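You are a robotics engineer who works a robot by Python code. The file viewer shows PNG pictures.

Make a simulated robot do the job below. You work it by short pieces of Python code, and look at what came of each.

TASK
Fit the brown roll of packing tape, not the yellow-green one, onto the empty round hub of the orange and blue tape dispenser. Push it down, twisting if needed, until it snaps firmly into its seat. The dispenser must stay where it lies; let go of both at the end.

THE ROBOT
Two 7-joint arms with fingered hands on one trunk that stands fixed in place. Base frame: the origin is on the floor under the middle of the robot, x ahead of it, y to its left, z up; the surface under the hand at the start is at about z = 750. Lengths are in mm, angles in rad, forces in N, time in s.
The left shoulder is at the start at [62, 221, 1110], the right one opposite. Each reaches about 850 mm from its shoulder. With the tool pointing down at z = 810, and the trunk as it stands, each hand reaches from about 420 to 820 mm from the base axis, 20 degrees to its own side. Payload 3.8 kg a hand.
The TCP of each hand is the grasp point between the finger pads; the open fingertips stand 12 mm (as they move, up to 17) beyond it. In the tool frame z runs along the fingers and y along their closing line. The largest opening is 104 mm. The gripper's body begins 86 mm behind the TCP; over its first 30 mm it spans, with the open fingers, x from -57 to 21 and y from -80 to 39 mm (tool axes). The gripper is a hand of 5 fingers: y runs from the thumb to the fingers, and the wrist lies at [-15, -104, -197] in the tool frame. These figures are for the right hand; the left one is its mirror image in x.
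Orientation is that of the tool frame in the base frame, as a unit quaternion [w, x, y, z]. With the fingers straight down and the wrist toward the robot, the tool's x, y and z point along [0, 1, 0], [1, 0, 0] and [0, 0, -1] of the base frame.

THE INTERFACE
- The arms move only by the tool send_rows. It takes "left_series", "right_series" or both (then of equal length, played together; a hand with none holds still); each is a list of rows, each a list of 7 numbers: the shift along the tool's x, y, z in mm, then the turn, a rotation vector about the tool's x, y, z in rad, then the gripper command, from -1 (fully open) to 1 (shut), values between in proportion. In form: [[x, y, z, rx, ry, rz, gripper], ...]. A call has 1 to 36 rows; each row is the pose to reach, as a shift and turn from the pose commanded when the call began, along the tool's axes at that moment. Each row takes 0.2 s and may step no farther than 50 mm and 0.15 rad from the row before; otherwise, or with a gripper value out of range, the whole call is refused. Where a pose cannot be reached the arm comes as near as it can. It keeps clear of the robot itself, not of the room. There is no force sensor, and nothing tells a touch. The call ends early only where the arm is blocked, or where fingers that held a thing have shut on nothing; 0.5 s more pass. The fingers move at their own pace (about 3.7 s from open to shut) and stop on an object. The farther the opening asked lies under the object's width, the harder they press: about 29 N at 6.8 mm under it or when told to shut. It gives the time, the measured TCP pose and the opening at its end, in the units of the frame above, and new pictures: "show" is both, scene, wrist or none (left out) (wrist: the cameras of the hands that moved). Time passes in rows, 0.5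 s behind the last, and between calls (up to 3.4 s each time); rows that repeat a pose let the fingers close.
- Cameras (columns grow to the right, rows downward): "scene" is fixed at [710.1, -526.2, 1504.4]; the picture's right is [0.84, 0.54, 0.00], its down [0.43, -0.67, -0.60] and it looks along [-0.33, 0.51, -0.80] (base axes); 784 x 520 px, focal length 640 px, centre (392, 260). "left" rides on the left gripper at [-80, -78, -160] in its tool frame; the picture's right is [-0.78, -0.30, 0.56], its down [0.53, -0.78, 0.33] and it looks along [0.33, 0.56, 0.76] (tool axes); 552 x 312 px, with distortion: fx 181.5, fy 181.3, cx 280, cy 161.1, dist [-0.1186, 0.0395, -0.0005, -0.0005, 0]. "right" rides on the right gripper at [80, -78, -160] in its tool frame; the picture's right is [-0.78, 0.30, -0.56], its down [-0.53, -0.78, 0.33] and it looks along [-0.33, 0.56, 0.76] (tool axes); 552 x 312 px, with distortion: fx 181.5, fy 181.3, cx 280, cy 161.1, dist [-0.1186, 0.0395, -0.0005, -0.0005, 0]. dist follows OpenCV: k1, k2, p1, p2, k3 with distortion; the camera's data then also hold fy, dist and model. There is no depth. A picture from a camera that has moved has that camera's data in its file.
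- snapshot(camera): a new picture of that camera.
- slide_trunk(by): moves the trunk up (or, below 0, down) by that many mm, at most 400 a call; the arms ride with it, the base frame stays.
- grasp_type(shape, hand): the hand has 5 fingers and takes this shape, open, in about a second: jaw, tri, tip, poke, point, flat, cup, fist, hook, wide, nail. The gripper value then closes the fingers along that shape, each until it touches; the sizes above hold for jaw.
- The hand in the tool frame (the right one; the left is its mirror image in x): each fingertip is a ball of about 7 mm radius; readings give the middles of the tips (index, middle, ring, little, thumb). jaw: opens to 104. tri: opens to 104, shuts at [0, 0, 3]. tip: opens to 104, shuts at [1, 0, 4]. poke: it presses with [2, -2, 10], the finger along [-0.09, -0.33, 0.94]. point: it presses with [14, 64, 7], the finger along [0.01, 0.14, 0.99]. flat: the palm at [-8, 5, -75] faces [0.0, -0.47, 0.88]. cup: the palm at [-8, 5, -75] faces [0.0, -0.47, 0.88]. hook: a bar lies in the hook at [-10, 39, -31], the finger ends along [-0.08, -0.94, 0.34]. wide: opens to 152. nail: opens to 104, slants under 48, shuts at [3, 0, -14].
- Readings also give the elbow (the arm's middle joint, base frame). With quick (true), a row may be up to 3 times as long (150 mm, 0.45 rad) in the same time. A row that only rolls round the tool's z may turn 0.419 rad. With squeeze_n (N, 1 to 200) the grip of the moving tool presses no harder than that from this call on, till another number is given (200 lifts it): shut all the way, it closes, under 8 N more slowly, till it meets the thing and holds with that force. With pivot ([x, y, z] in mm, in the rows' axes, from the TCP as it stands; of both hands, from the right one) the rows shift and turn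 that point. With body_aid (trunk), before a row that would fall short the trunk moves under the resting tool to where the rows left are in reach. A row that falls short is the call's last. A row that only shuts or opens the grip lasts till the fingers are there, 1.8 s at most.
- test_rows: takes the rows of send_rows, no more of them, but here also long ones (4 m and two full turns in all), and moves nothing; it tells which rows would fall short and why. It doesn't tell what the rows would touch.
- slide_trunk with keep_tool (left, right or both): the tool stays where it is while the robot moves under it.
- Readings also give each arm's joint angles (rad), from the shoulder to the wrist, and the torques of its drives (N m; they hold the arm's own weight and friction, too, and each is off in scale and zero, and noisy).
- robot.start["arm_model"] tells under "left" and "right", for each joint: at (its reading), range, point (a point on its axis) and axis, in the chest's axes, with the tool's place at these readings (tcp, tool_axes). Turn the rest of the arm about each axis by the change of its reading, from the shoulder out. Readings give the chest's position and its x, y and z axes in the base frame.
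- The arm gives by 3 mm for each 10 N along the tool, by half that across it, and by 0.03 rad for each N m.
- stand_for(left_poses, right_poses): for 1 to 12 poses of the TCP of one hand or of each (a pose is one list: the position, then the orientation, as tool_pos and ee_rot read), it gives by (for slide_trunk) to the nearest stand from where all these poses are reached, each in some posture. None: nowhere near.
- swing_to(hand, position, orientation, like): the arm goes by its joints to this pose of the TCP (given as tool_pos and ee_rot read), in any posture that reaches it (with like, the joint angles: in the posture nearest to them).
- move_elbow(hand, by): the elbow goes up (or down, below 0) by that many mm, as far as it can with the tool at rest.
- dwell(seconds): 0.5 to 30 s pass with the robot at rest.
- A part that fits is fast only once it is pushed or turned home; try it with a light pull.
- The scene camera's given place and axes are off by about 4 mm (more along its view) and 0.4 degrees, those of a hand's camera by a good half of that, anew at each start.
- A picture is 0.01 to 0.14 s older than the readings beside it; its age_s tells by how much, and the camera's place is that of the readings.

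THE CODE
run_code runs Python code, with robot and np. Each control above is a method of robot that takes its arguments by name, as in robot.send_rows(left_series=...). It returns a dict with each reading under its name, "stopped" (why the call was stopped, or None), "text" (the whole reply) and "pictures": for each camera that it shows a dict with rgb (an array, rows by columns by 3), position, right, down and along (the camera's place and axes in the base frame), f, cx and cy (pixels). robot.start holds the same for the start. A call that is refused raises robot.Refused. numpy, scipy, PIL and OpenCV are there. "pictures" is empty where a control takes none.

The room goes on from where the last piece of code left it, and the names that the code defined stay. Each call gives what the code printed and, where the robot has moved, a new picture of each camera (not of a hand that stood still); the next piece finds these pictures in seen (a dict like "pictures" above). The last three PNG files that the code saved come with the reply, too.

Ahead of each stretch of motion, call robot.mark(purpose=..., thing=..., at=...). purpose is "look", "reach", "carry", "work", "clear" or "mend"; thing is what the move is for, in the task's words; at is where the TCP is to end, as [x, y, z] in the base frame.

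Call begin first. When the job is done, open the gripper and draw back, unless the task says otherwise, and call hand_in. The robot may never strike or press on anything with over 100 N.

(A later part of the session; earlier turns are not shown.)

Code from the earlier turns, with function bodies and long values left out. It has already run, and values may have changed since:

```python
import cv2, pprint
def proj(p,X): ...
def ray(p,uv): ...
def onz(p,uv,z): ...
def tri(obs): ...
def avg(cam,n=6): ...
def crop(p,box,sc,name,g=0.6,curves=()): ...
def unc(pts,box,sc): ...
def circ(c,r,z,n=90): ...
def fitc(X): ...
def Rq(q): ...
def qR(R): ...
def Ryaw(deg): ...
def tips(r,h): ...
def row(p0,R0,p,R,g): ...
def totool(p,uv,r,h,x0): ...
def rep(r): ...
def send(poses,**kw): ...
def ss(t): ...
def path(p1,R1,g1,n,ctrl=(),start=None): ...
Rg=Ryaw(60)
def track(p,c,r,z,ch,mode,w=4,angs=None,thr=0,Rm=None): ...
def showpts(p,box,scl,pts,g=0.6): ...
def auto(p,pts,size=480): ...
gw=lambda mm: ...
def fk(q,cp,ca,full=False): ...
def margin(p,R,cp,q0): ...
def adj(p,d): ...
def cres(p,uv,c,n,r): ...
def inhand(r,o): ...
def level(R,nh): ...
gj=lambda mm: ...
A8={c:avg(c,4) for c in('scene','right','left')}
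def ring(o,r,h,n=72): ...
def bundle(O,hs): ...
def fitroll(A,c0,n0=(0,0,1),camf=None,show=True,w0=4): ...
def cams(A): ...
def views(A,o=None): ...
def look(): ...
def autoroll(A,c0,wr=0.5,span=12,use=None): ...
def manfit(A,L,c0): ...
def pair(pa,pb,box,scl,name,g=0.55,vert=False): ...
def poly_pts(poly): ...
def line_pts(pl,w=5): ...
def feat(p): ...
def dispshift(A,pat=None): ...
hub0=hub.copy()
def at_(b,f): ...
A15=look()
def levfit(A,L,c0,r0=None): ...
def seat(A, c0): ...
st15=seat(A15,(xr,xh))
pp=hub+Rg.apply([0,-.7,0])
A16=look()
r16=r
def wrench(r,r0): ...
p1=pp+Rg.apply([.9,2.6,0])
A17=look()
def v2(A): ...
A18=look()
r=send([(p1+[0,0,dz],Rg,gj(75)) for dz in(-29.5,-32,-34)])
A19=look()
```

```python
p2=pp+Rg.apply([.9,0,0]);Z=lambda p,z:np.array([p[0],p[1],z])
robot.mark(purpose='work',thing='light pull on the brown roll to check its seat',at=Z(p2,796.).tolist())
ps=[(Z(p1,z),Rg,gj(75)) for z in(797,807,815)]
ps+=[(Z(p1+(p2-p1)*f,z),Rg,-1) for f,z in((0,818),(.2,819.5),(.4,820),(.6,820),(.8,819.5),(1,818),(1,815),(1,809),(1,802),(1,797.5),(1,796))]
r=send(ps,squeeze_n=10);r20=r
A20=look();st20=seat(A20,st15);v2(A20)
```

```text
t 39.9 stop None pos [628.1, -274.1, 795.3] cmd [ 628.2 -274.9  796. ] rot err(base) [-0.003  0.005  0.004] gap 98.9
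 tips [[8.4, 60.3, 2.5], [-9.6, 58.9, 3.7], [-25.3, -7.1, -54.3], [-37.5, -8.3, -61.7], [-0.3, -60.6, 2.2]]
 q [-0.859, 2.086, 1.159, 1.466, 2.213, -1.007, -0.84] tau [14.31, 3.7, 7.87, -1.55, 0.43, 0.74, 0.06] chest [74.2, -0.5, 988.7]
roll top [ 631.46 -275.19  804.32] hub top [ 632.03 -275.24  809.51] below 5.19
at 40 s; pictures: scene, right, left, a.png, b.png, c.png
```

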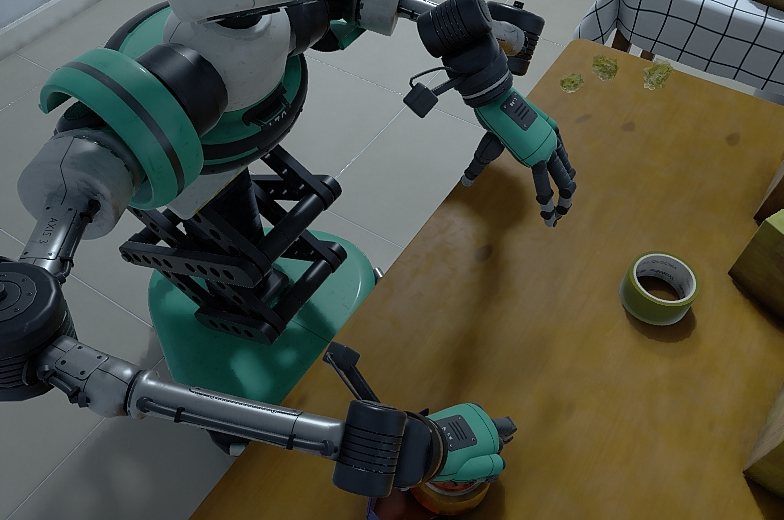

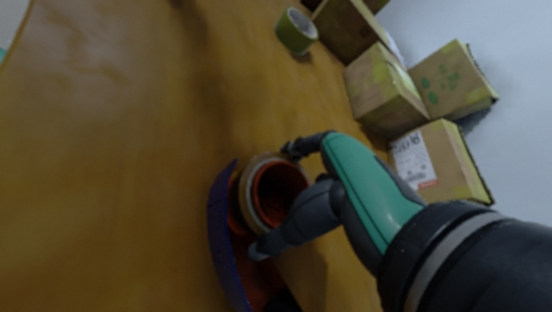

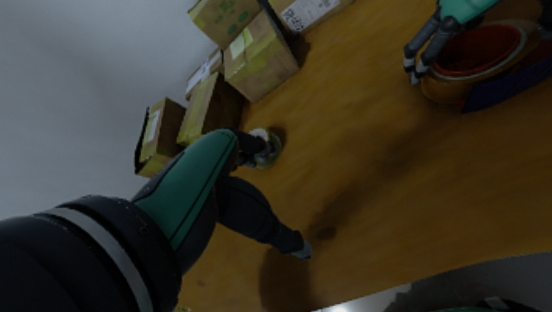

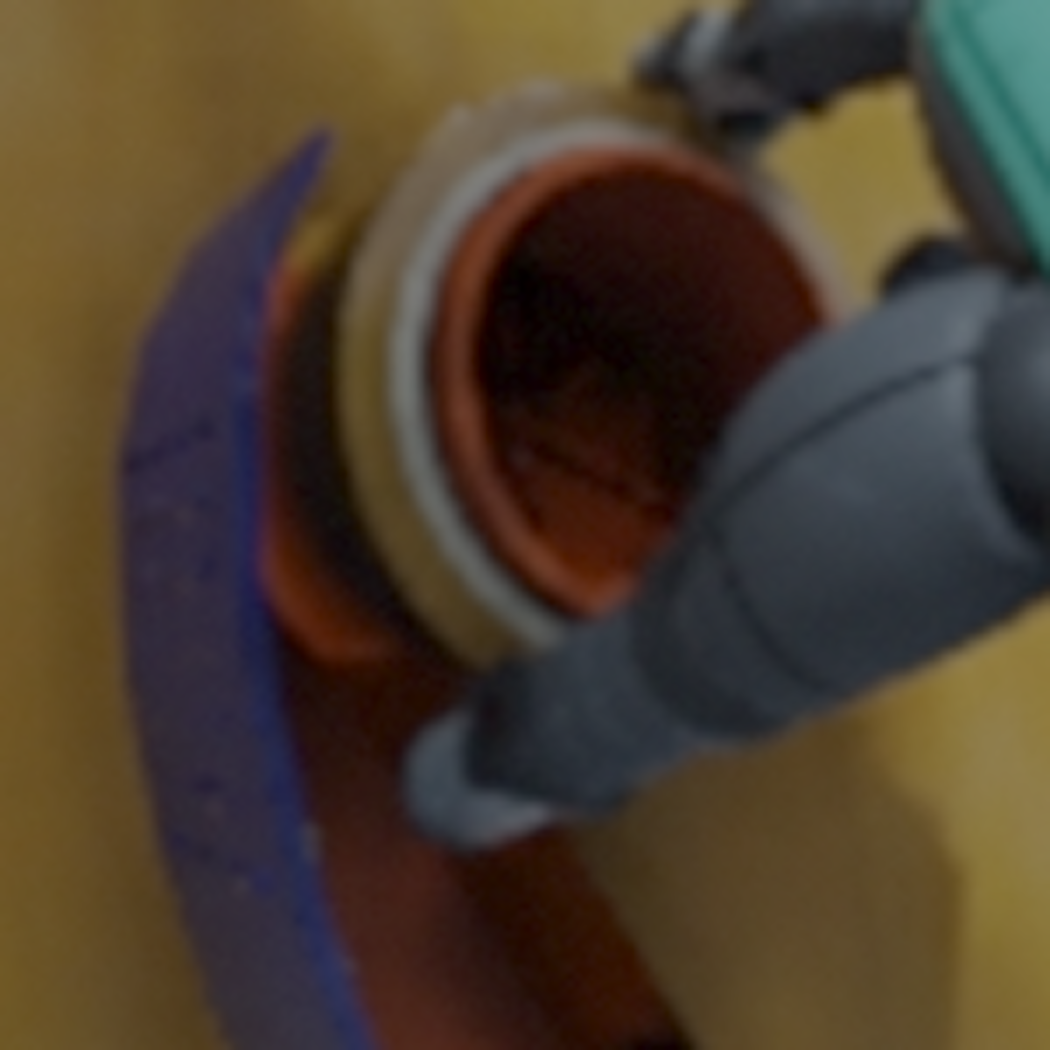

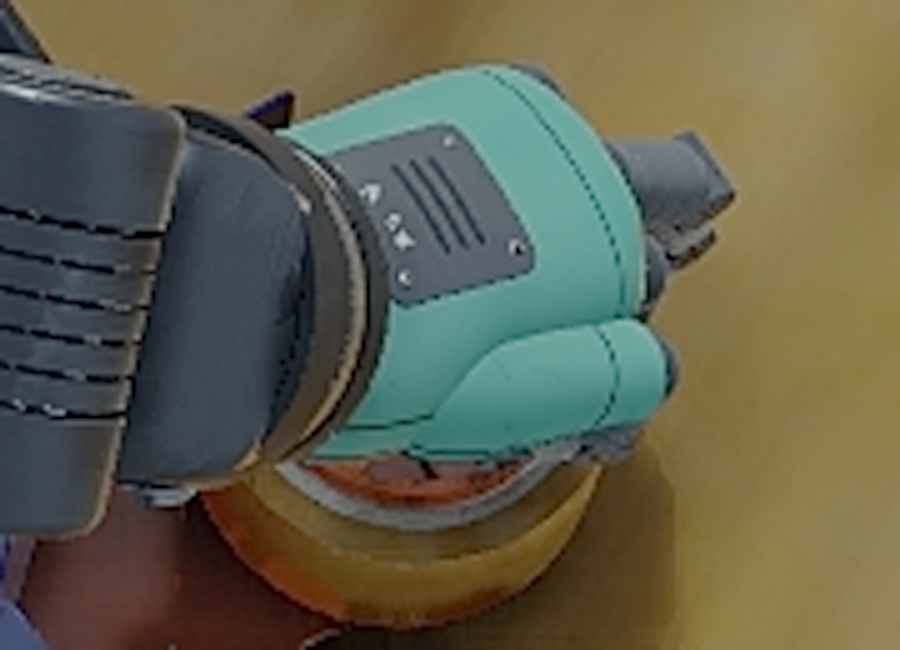

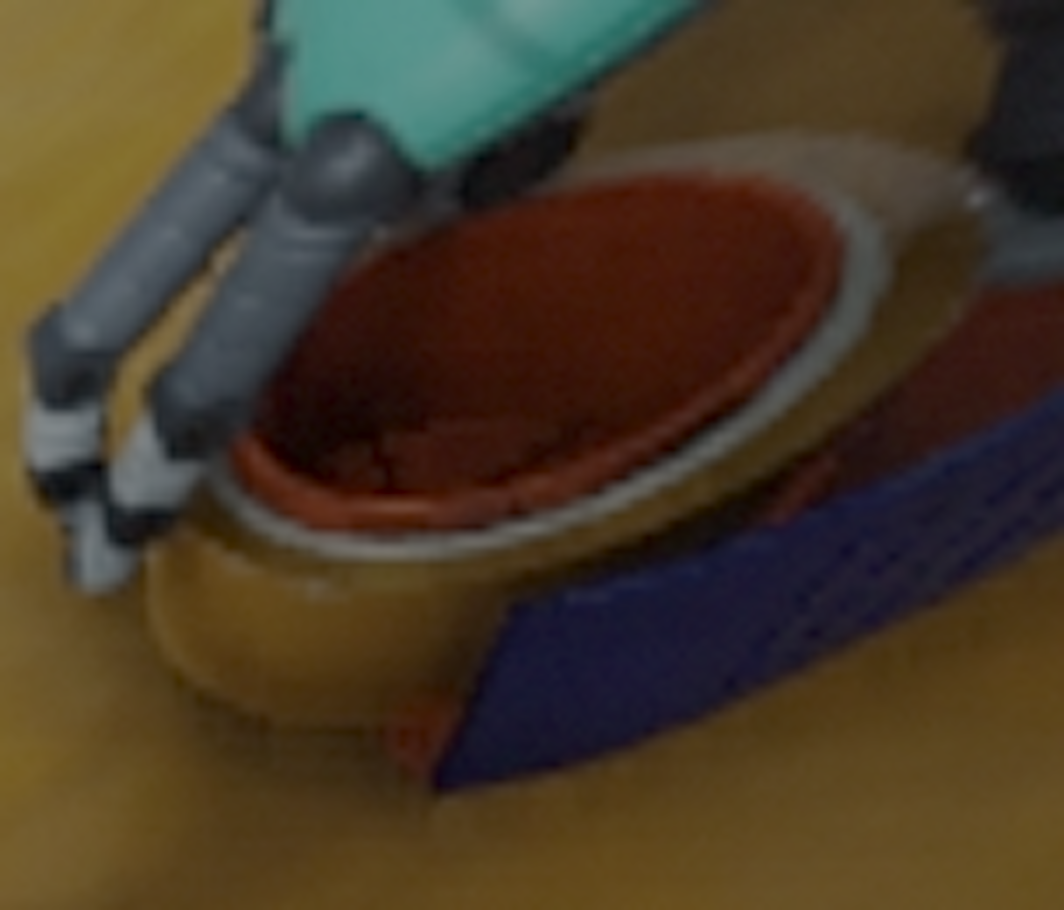

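```python
pair(A16['left'],A20['left'],(415,12,552,112),7,'a.png',vert=True)
pair(A16['scene'],A20['scene'],(395,470,505,520),10,'b.png',vert=True)
print(A16['left']['position'],A20['left']['position'],A16['left']['along'],A20['left']['along'])
def leftshift(A):
    a=cv2.cvtColor(A8['left']['rgb'],cv2.COLOR_RGB2GRAY);b=cv2.cvtColor(A['left']['rgb'],cv2.COLOR_RGB2GRAY)
    b=np.clip(b*(a[:120,190:350].mean()/b[:120,190:350].mean()),0,255).astype(np.uint8)
    m=np.zeros_like(a);m[:118,150:345]=1;m[110:150,135:175]=1
    p=cv2.goodFeaturesToTrack(a,60,.02,5,mask=m);q,s,e=cv2.calcOpticalFlowPyrLK(a,b,p,None,winSize=(15,15))
    return np.median((q-p)[s[:,0]==1,0],0)
for A in(A15,A16,A17,A19,A20):print(leftshift(A))
wrench(r20,r16)
```

```text
[ 462.1  -69.2 1075.8] [ 461.6  -69.6 1075.6] [ 0.558  0.333 -0.76 ] [ 0.557  0.334 -0.76 ]
[-0.015 -0.108]
[-0.004 -0.059]
[ 0.166 -0.167]
[1.027 0.005]
[ 0.161 -0.074]
 force by hand (N) [ 1.   0.8 -1.6]
at 40 s; pictures: a.png, b.png
```

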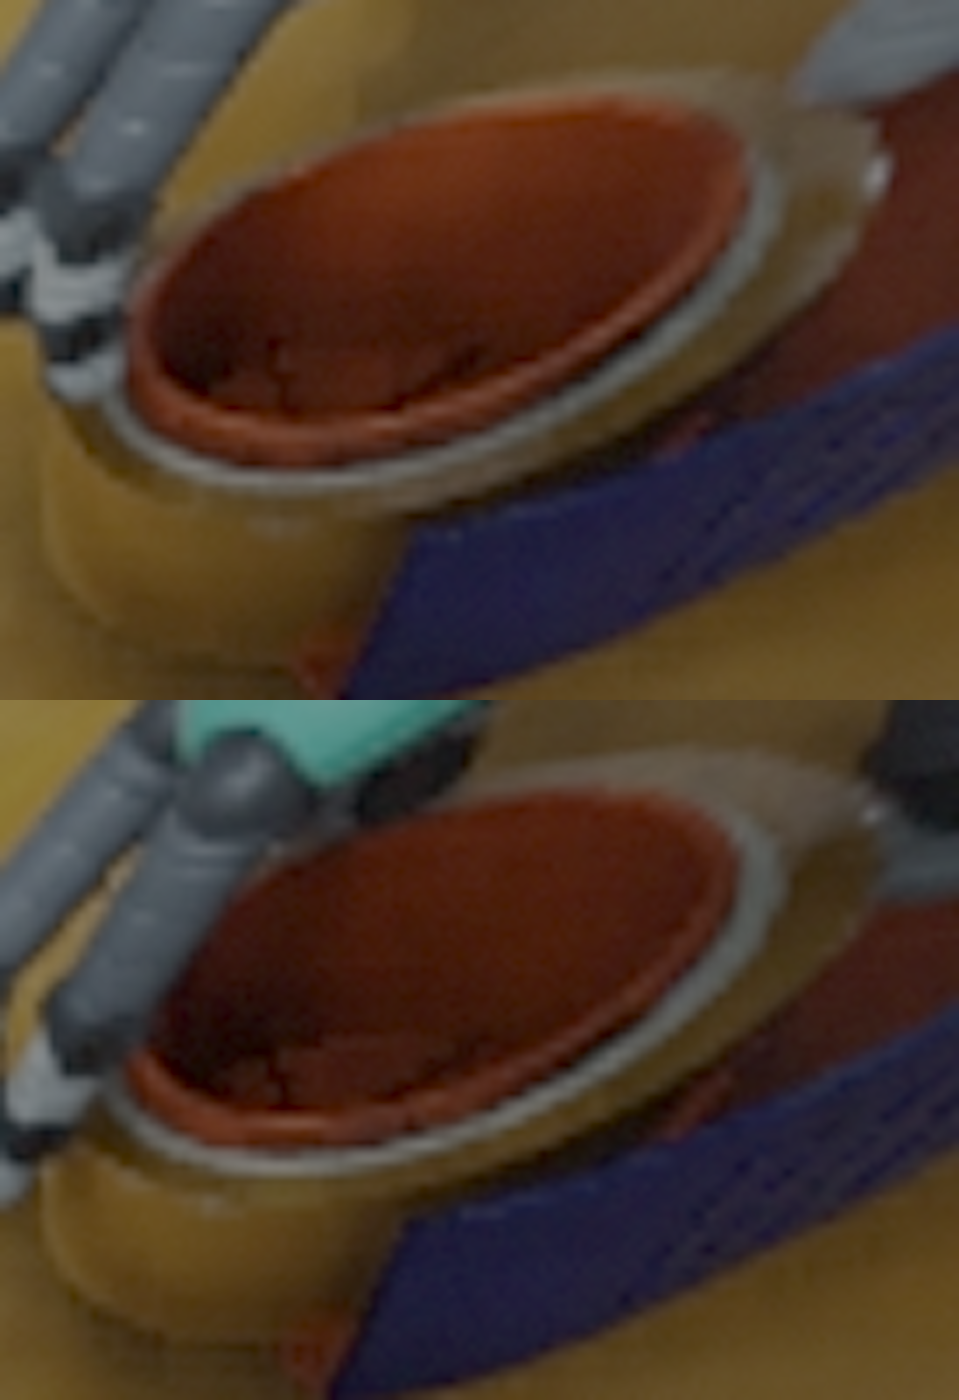

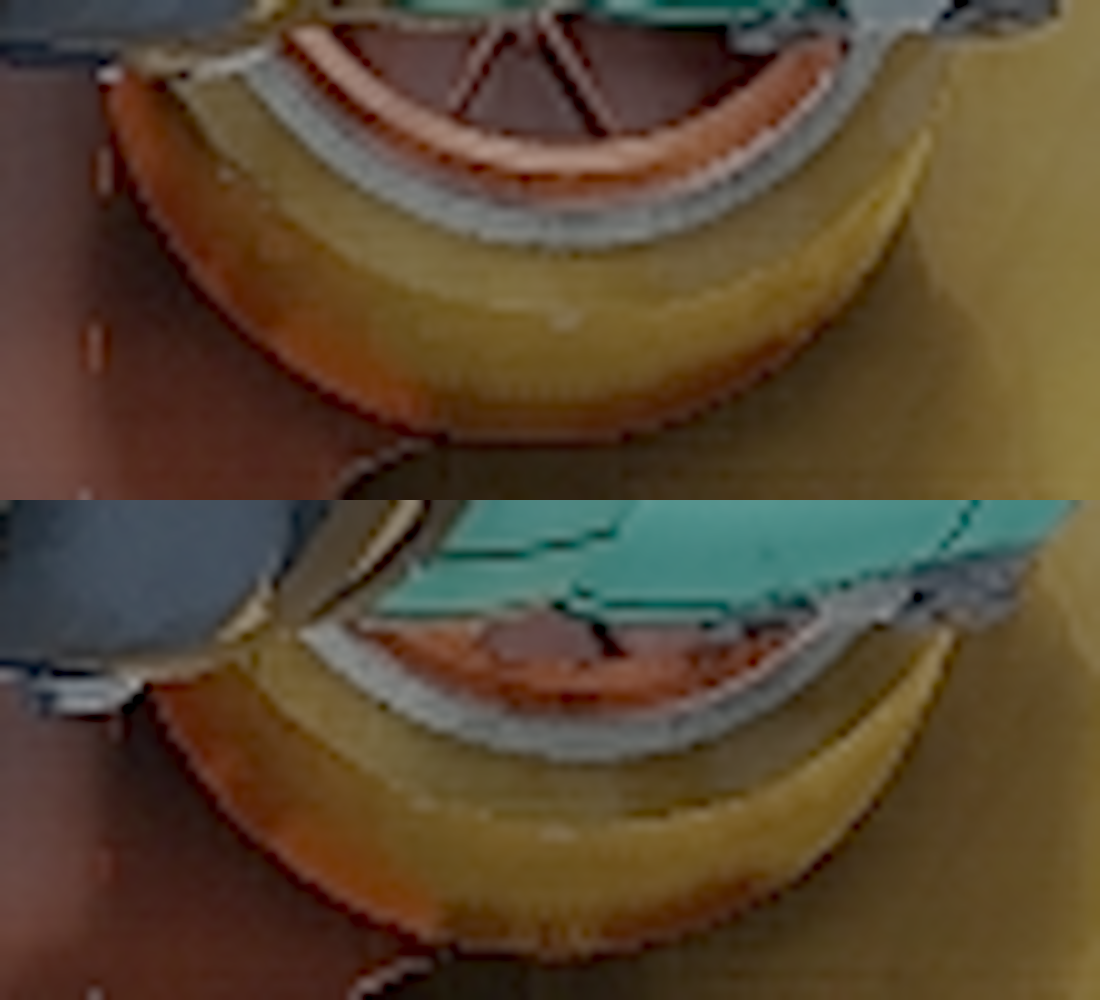

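```python
r=send([(Z(p2,796),Rg,gj(86))]+[(Z(p2,z),Rg,gj(86)) for z in(796.3,797.5,799.5,801.5,803)],squeeze_n=10);r21=r
wrench(r,r16)
A21=look();st21=seat(A21,[st20[0]+[0,0,4],st20[1]+[0,0,2]]);v2(A21)
pair(A20['left'],A21['left'],(415,5,552,122),7,'c.png',vert=True)
```

```text
t 42.1 stop None pos [627.9, -275.5, 802.1] cmd [ 628.2 -274.9  803. ] rot err(base) [-0.001  0.004  0.006] gap 91.5
 tips [[9.5, 53.9, 4.1], [-9.3, 54.1, 4.6], [-24.7, -5.0, -65.1], [-37.1, -5.2, -69.8], [0.3, -55.1, 3.1]]
 q [-0.848, 2.086, 1.161, 1.464, 2.217, -1.019, -0.836] tau [15.7, 3.04, 9.47, -2.47, 0.67, 0.62, 0.06] chest [74.4, -0.5, 988.7]
 force by hand (N) [-0.5 -0.9  3.2]
roll top [ 632.97 -274.8   810.36] hub top [ 633.74 -274.91  815.3 ] below 4.94
at 42 s; pictures: scene, right, a.png, b.png, c.png
```

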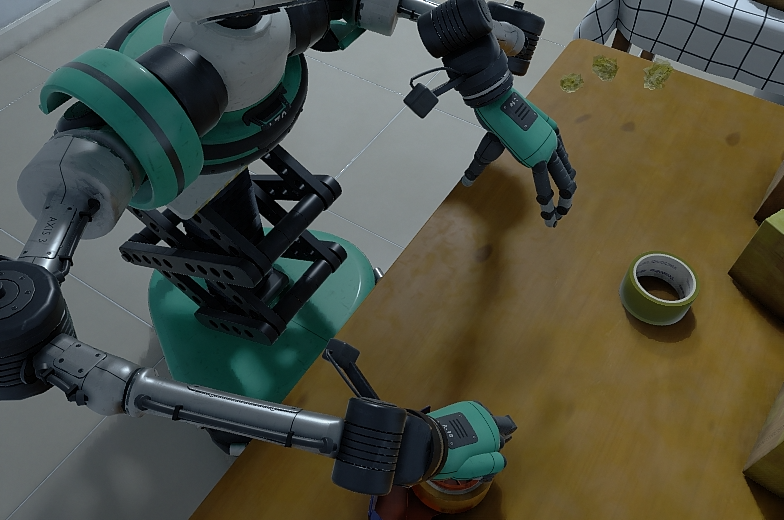

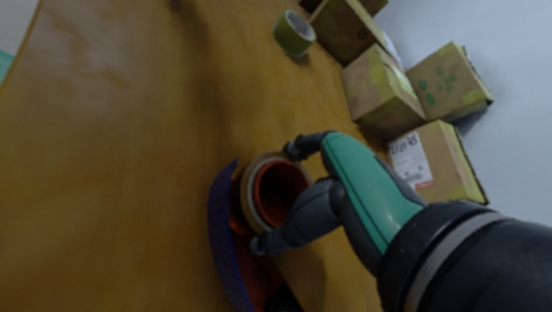

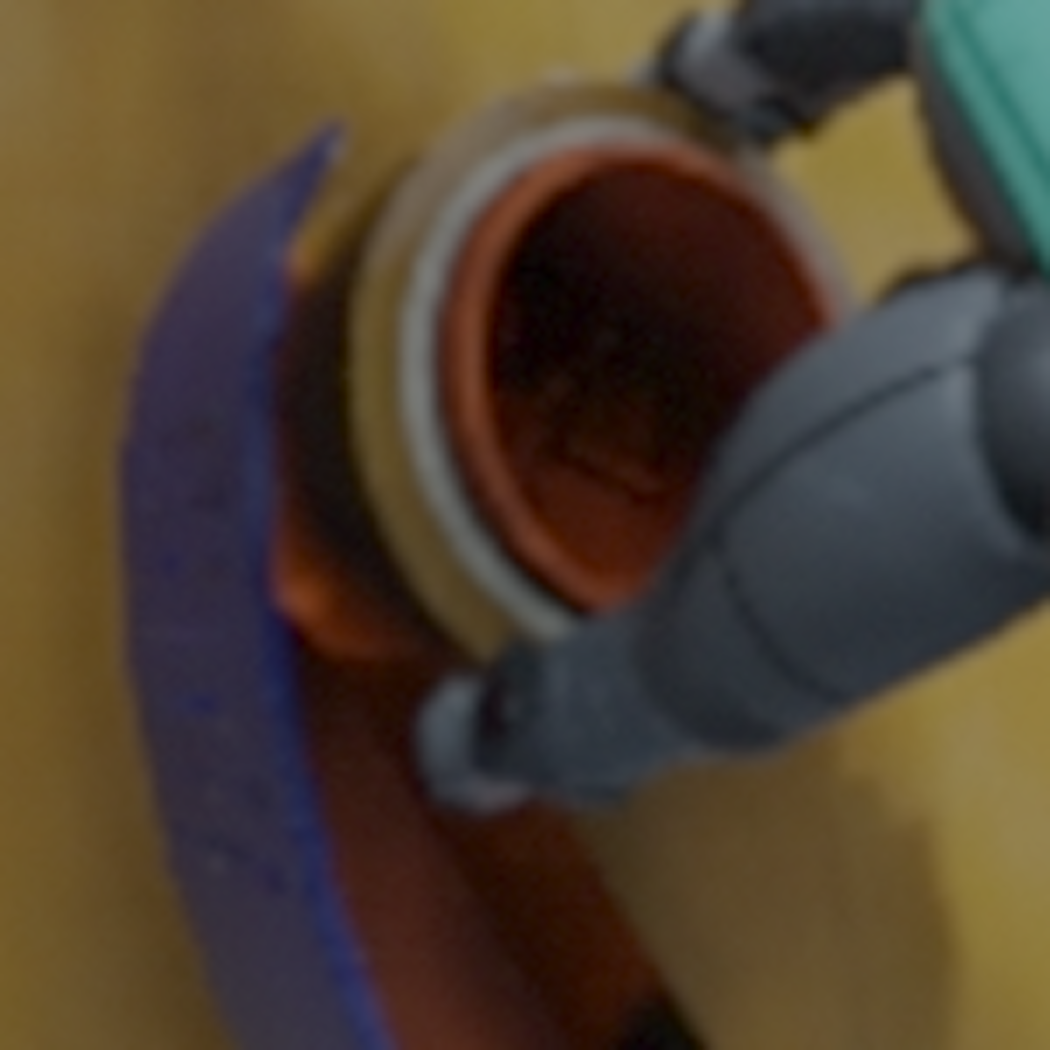

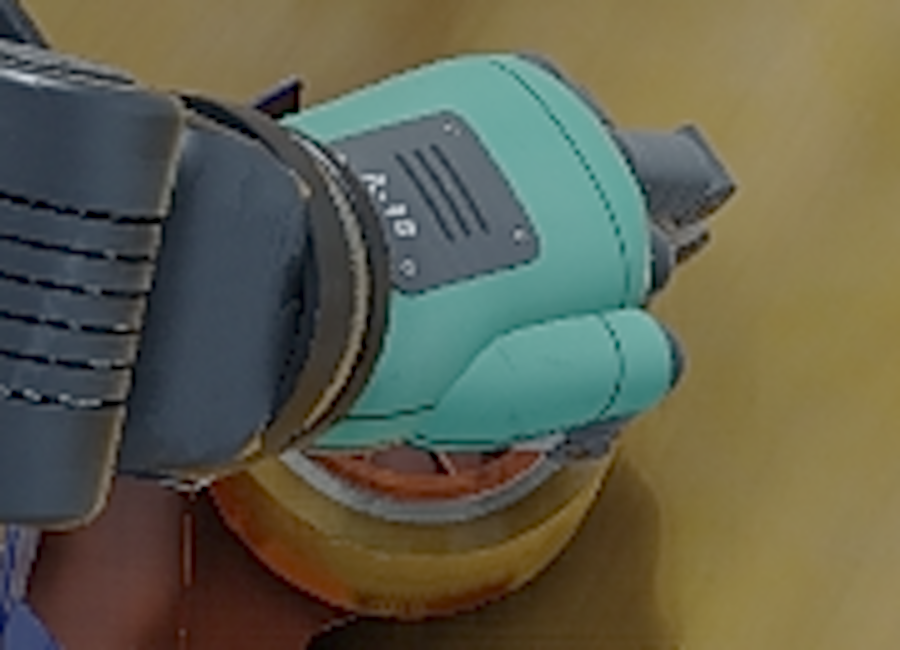

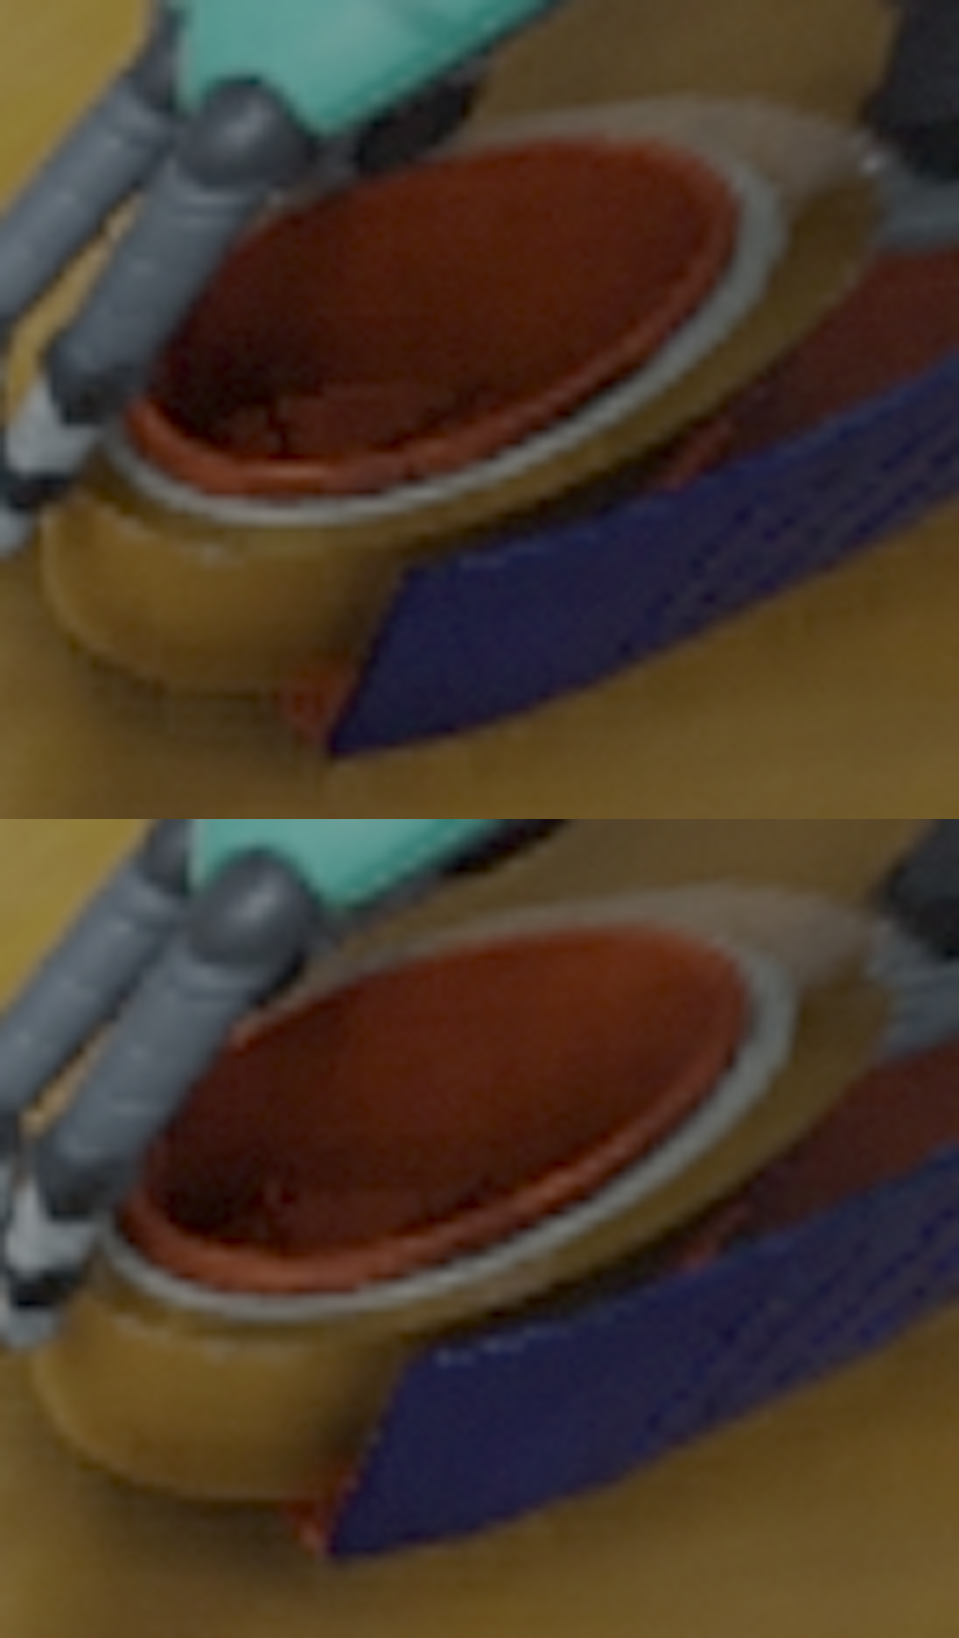

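```python
p3=p2+[-.7,-4,0]
r=send(path(Z(p3,795.5),Rg,gj(86),4))
up=Z(p3,905.)+[-45,-15,0]
robot.mark(purpose='clear',thing='brown roll and tape dispenser',at=up.tolist())
ps=[(Z(p3,795.5),Rg,-1)]+path(up,Rg,-1,10,ctrl=[Z(p3,830),Z(p3,860),Z(p3,890)],start=(Z(p3,795.5),Rg,-1))
r=send(ps)
A22=look();st22=seat(A22,[st20[0]+[0,-4,0],st20[1]+[0,-4,0]]);print(hub0);dispshift(A22);print(leftshift(A22))
C=cams(A22)
crop(C['right'],(170,110,330,270),6,'a.png');crop(C['scene'],(350,390,530,520),6,'b.png');crop(C['left'],(400,0,552,130),7,'c.png')
```

```text
t 43.2 stop None pos [627.1, -276.7, 795.5] cmd [ 627.5 -278.9  795.5] rot err(base) [-0.003  0.005  0.006] gap 91.5
 tips [[9.5, 53.9, 4.1], [-9.3, 54.1, 4.6], [-24.7, -5.0, -65.1], [-36.7, -5.5, -70.7], [0.3, -55.1, 3.1]]
 q [-0.857, 2.077, 1.157, 1.464, 2.217, -1.012, -0.848] tau [13.88, 4.07, 8.25, -2.48, 0.53, 0.7, 0.0] chest [74.1, -0.3, 988.8]
t 46.4 stop None pos [582.2, -292.7, 903.8] cmd [ 582.5 -293.9  905. ] rot err(base) [-0.001  0.003  0.004] gap 95.8
 tips [[7.8, 57.7, 2.5], [-8.8, 59.4, 4.4], [-24.8, -7.2, -55.8], [-36.3, -9.5, -62.0], [-0.2, -59.8, 1.3]]
 q [-0.646, 1.962, 1.234, 1.569, 2.183, -1.251, -0.709] tau [12.66, 5.43, 8.02, -2.51, 0.5, 0.56, 0.0] chest [74.0, -0.4, 988.9]
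roll top [ 631.49 -278.37  804.54] hub top [ 631.75 -278.39  809.95] below 5.41
[ 632.082 -279.234  809.391]
dispenser shift [-0.631  1.022  0.035] cost 0.377
[ 0.054 -0.135]
at 47 s; pictures: scene, right, a.png, b.png, c.png
```

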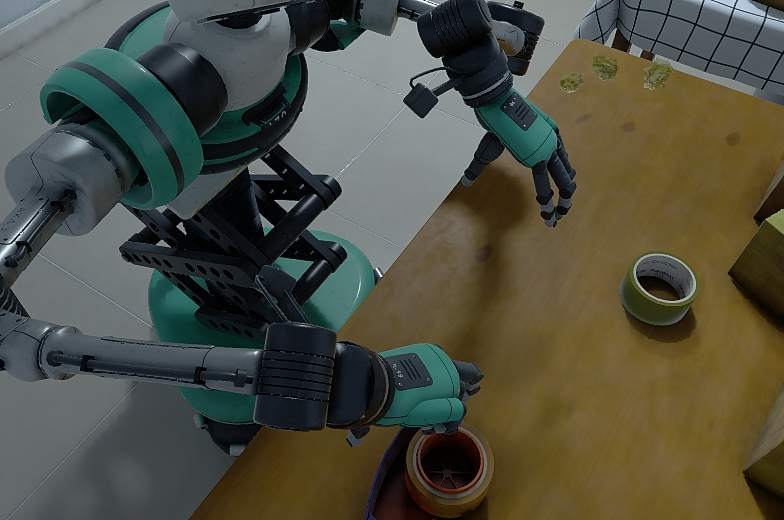

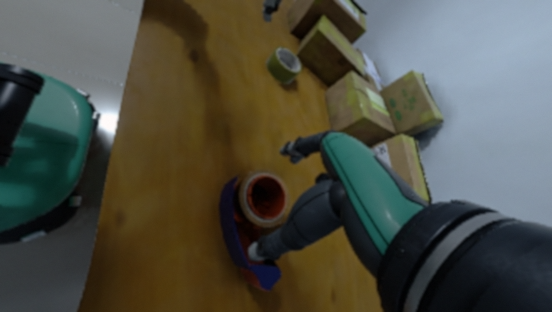

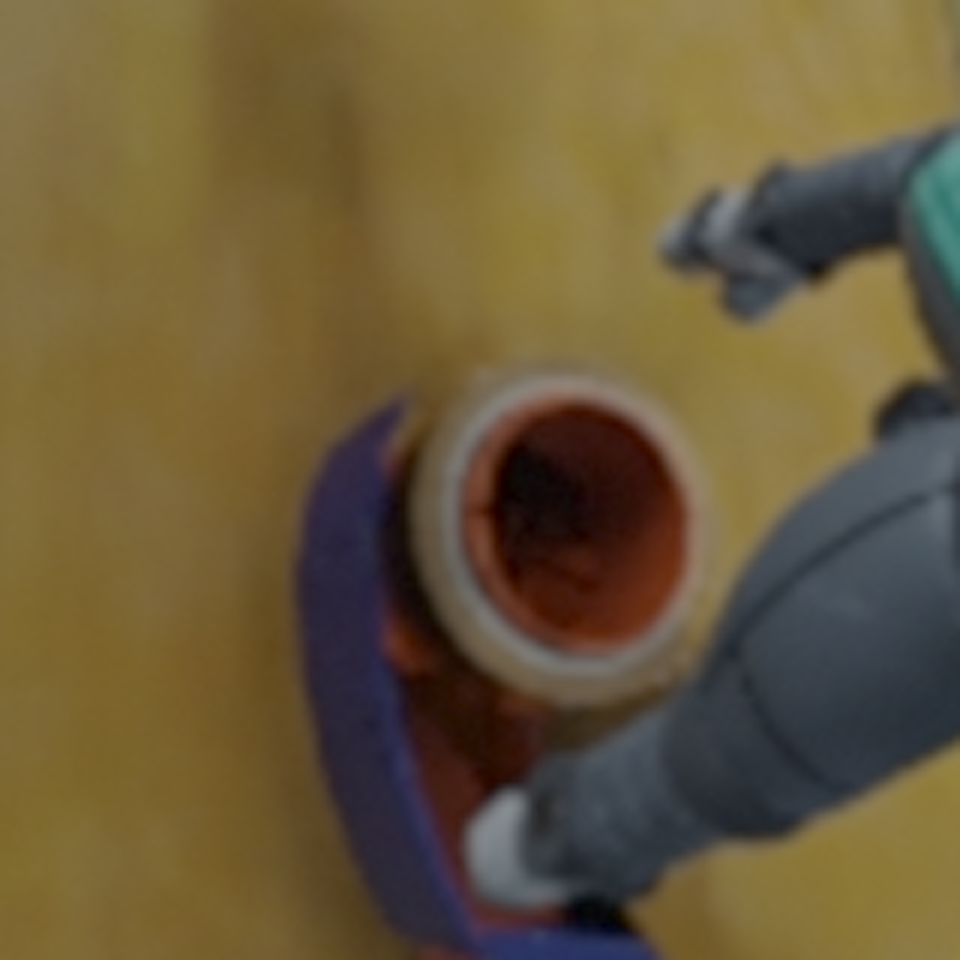

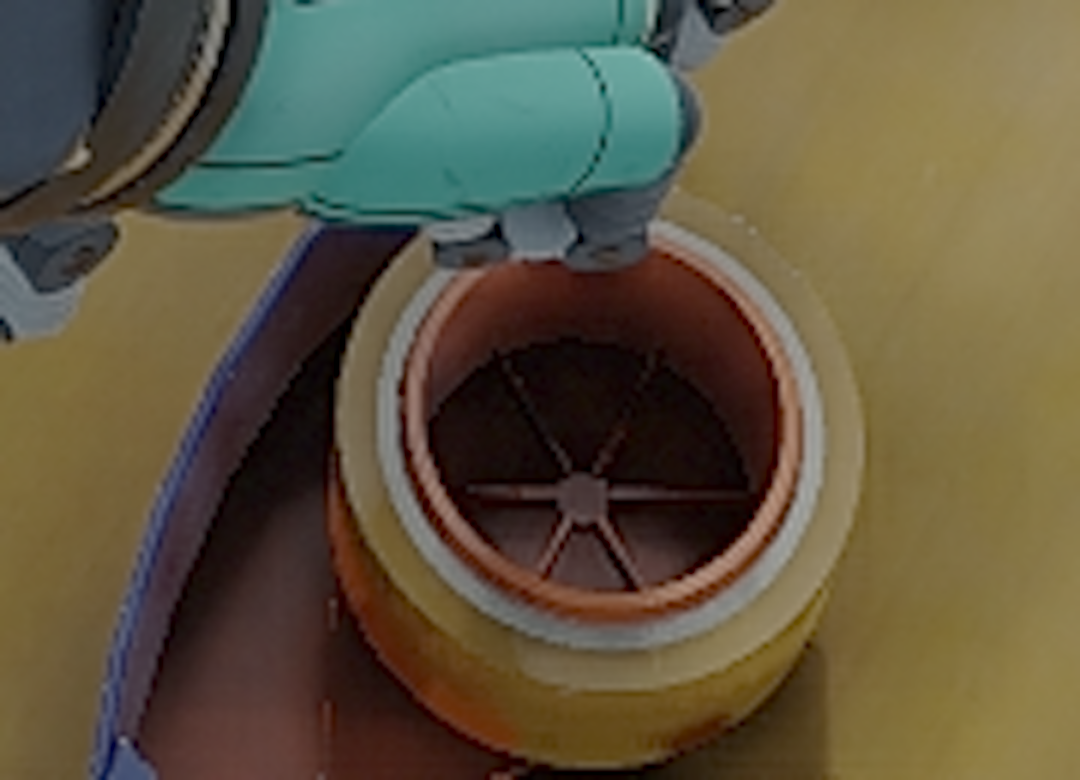

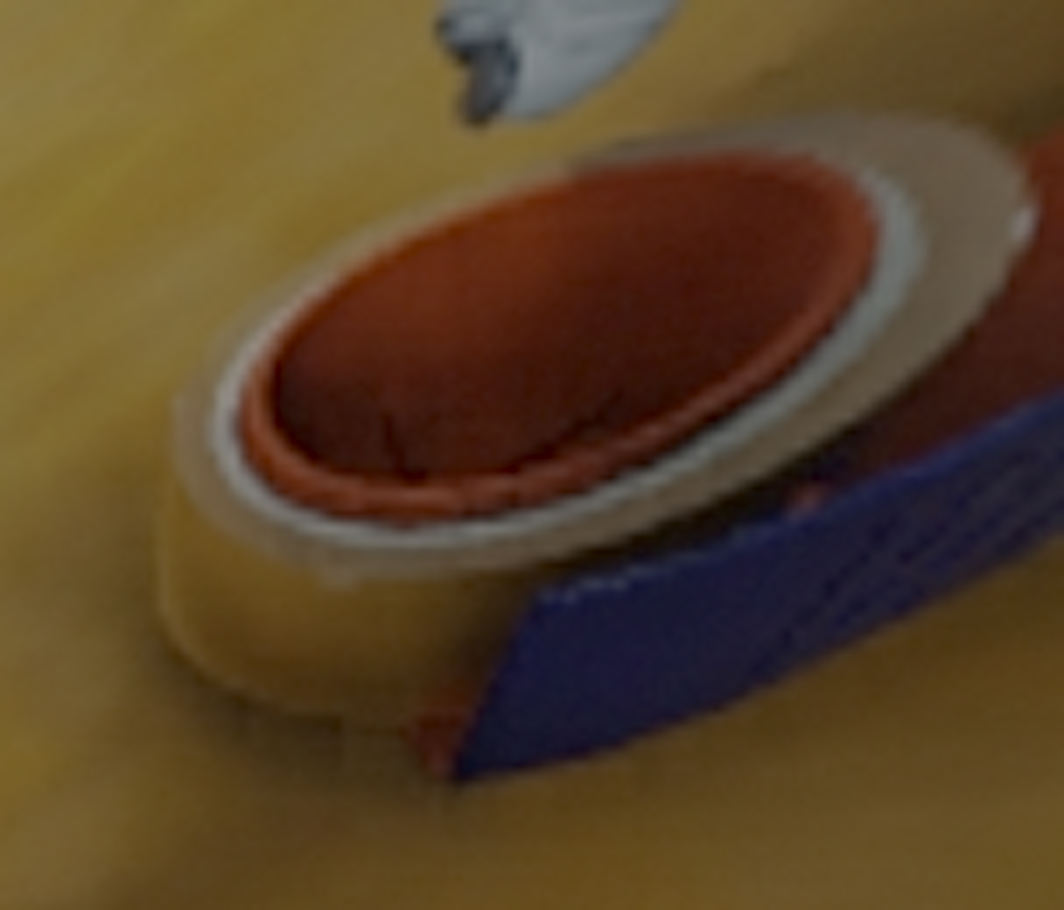

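Request:
hand_in()

```text
Handed in.
```

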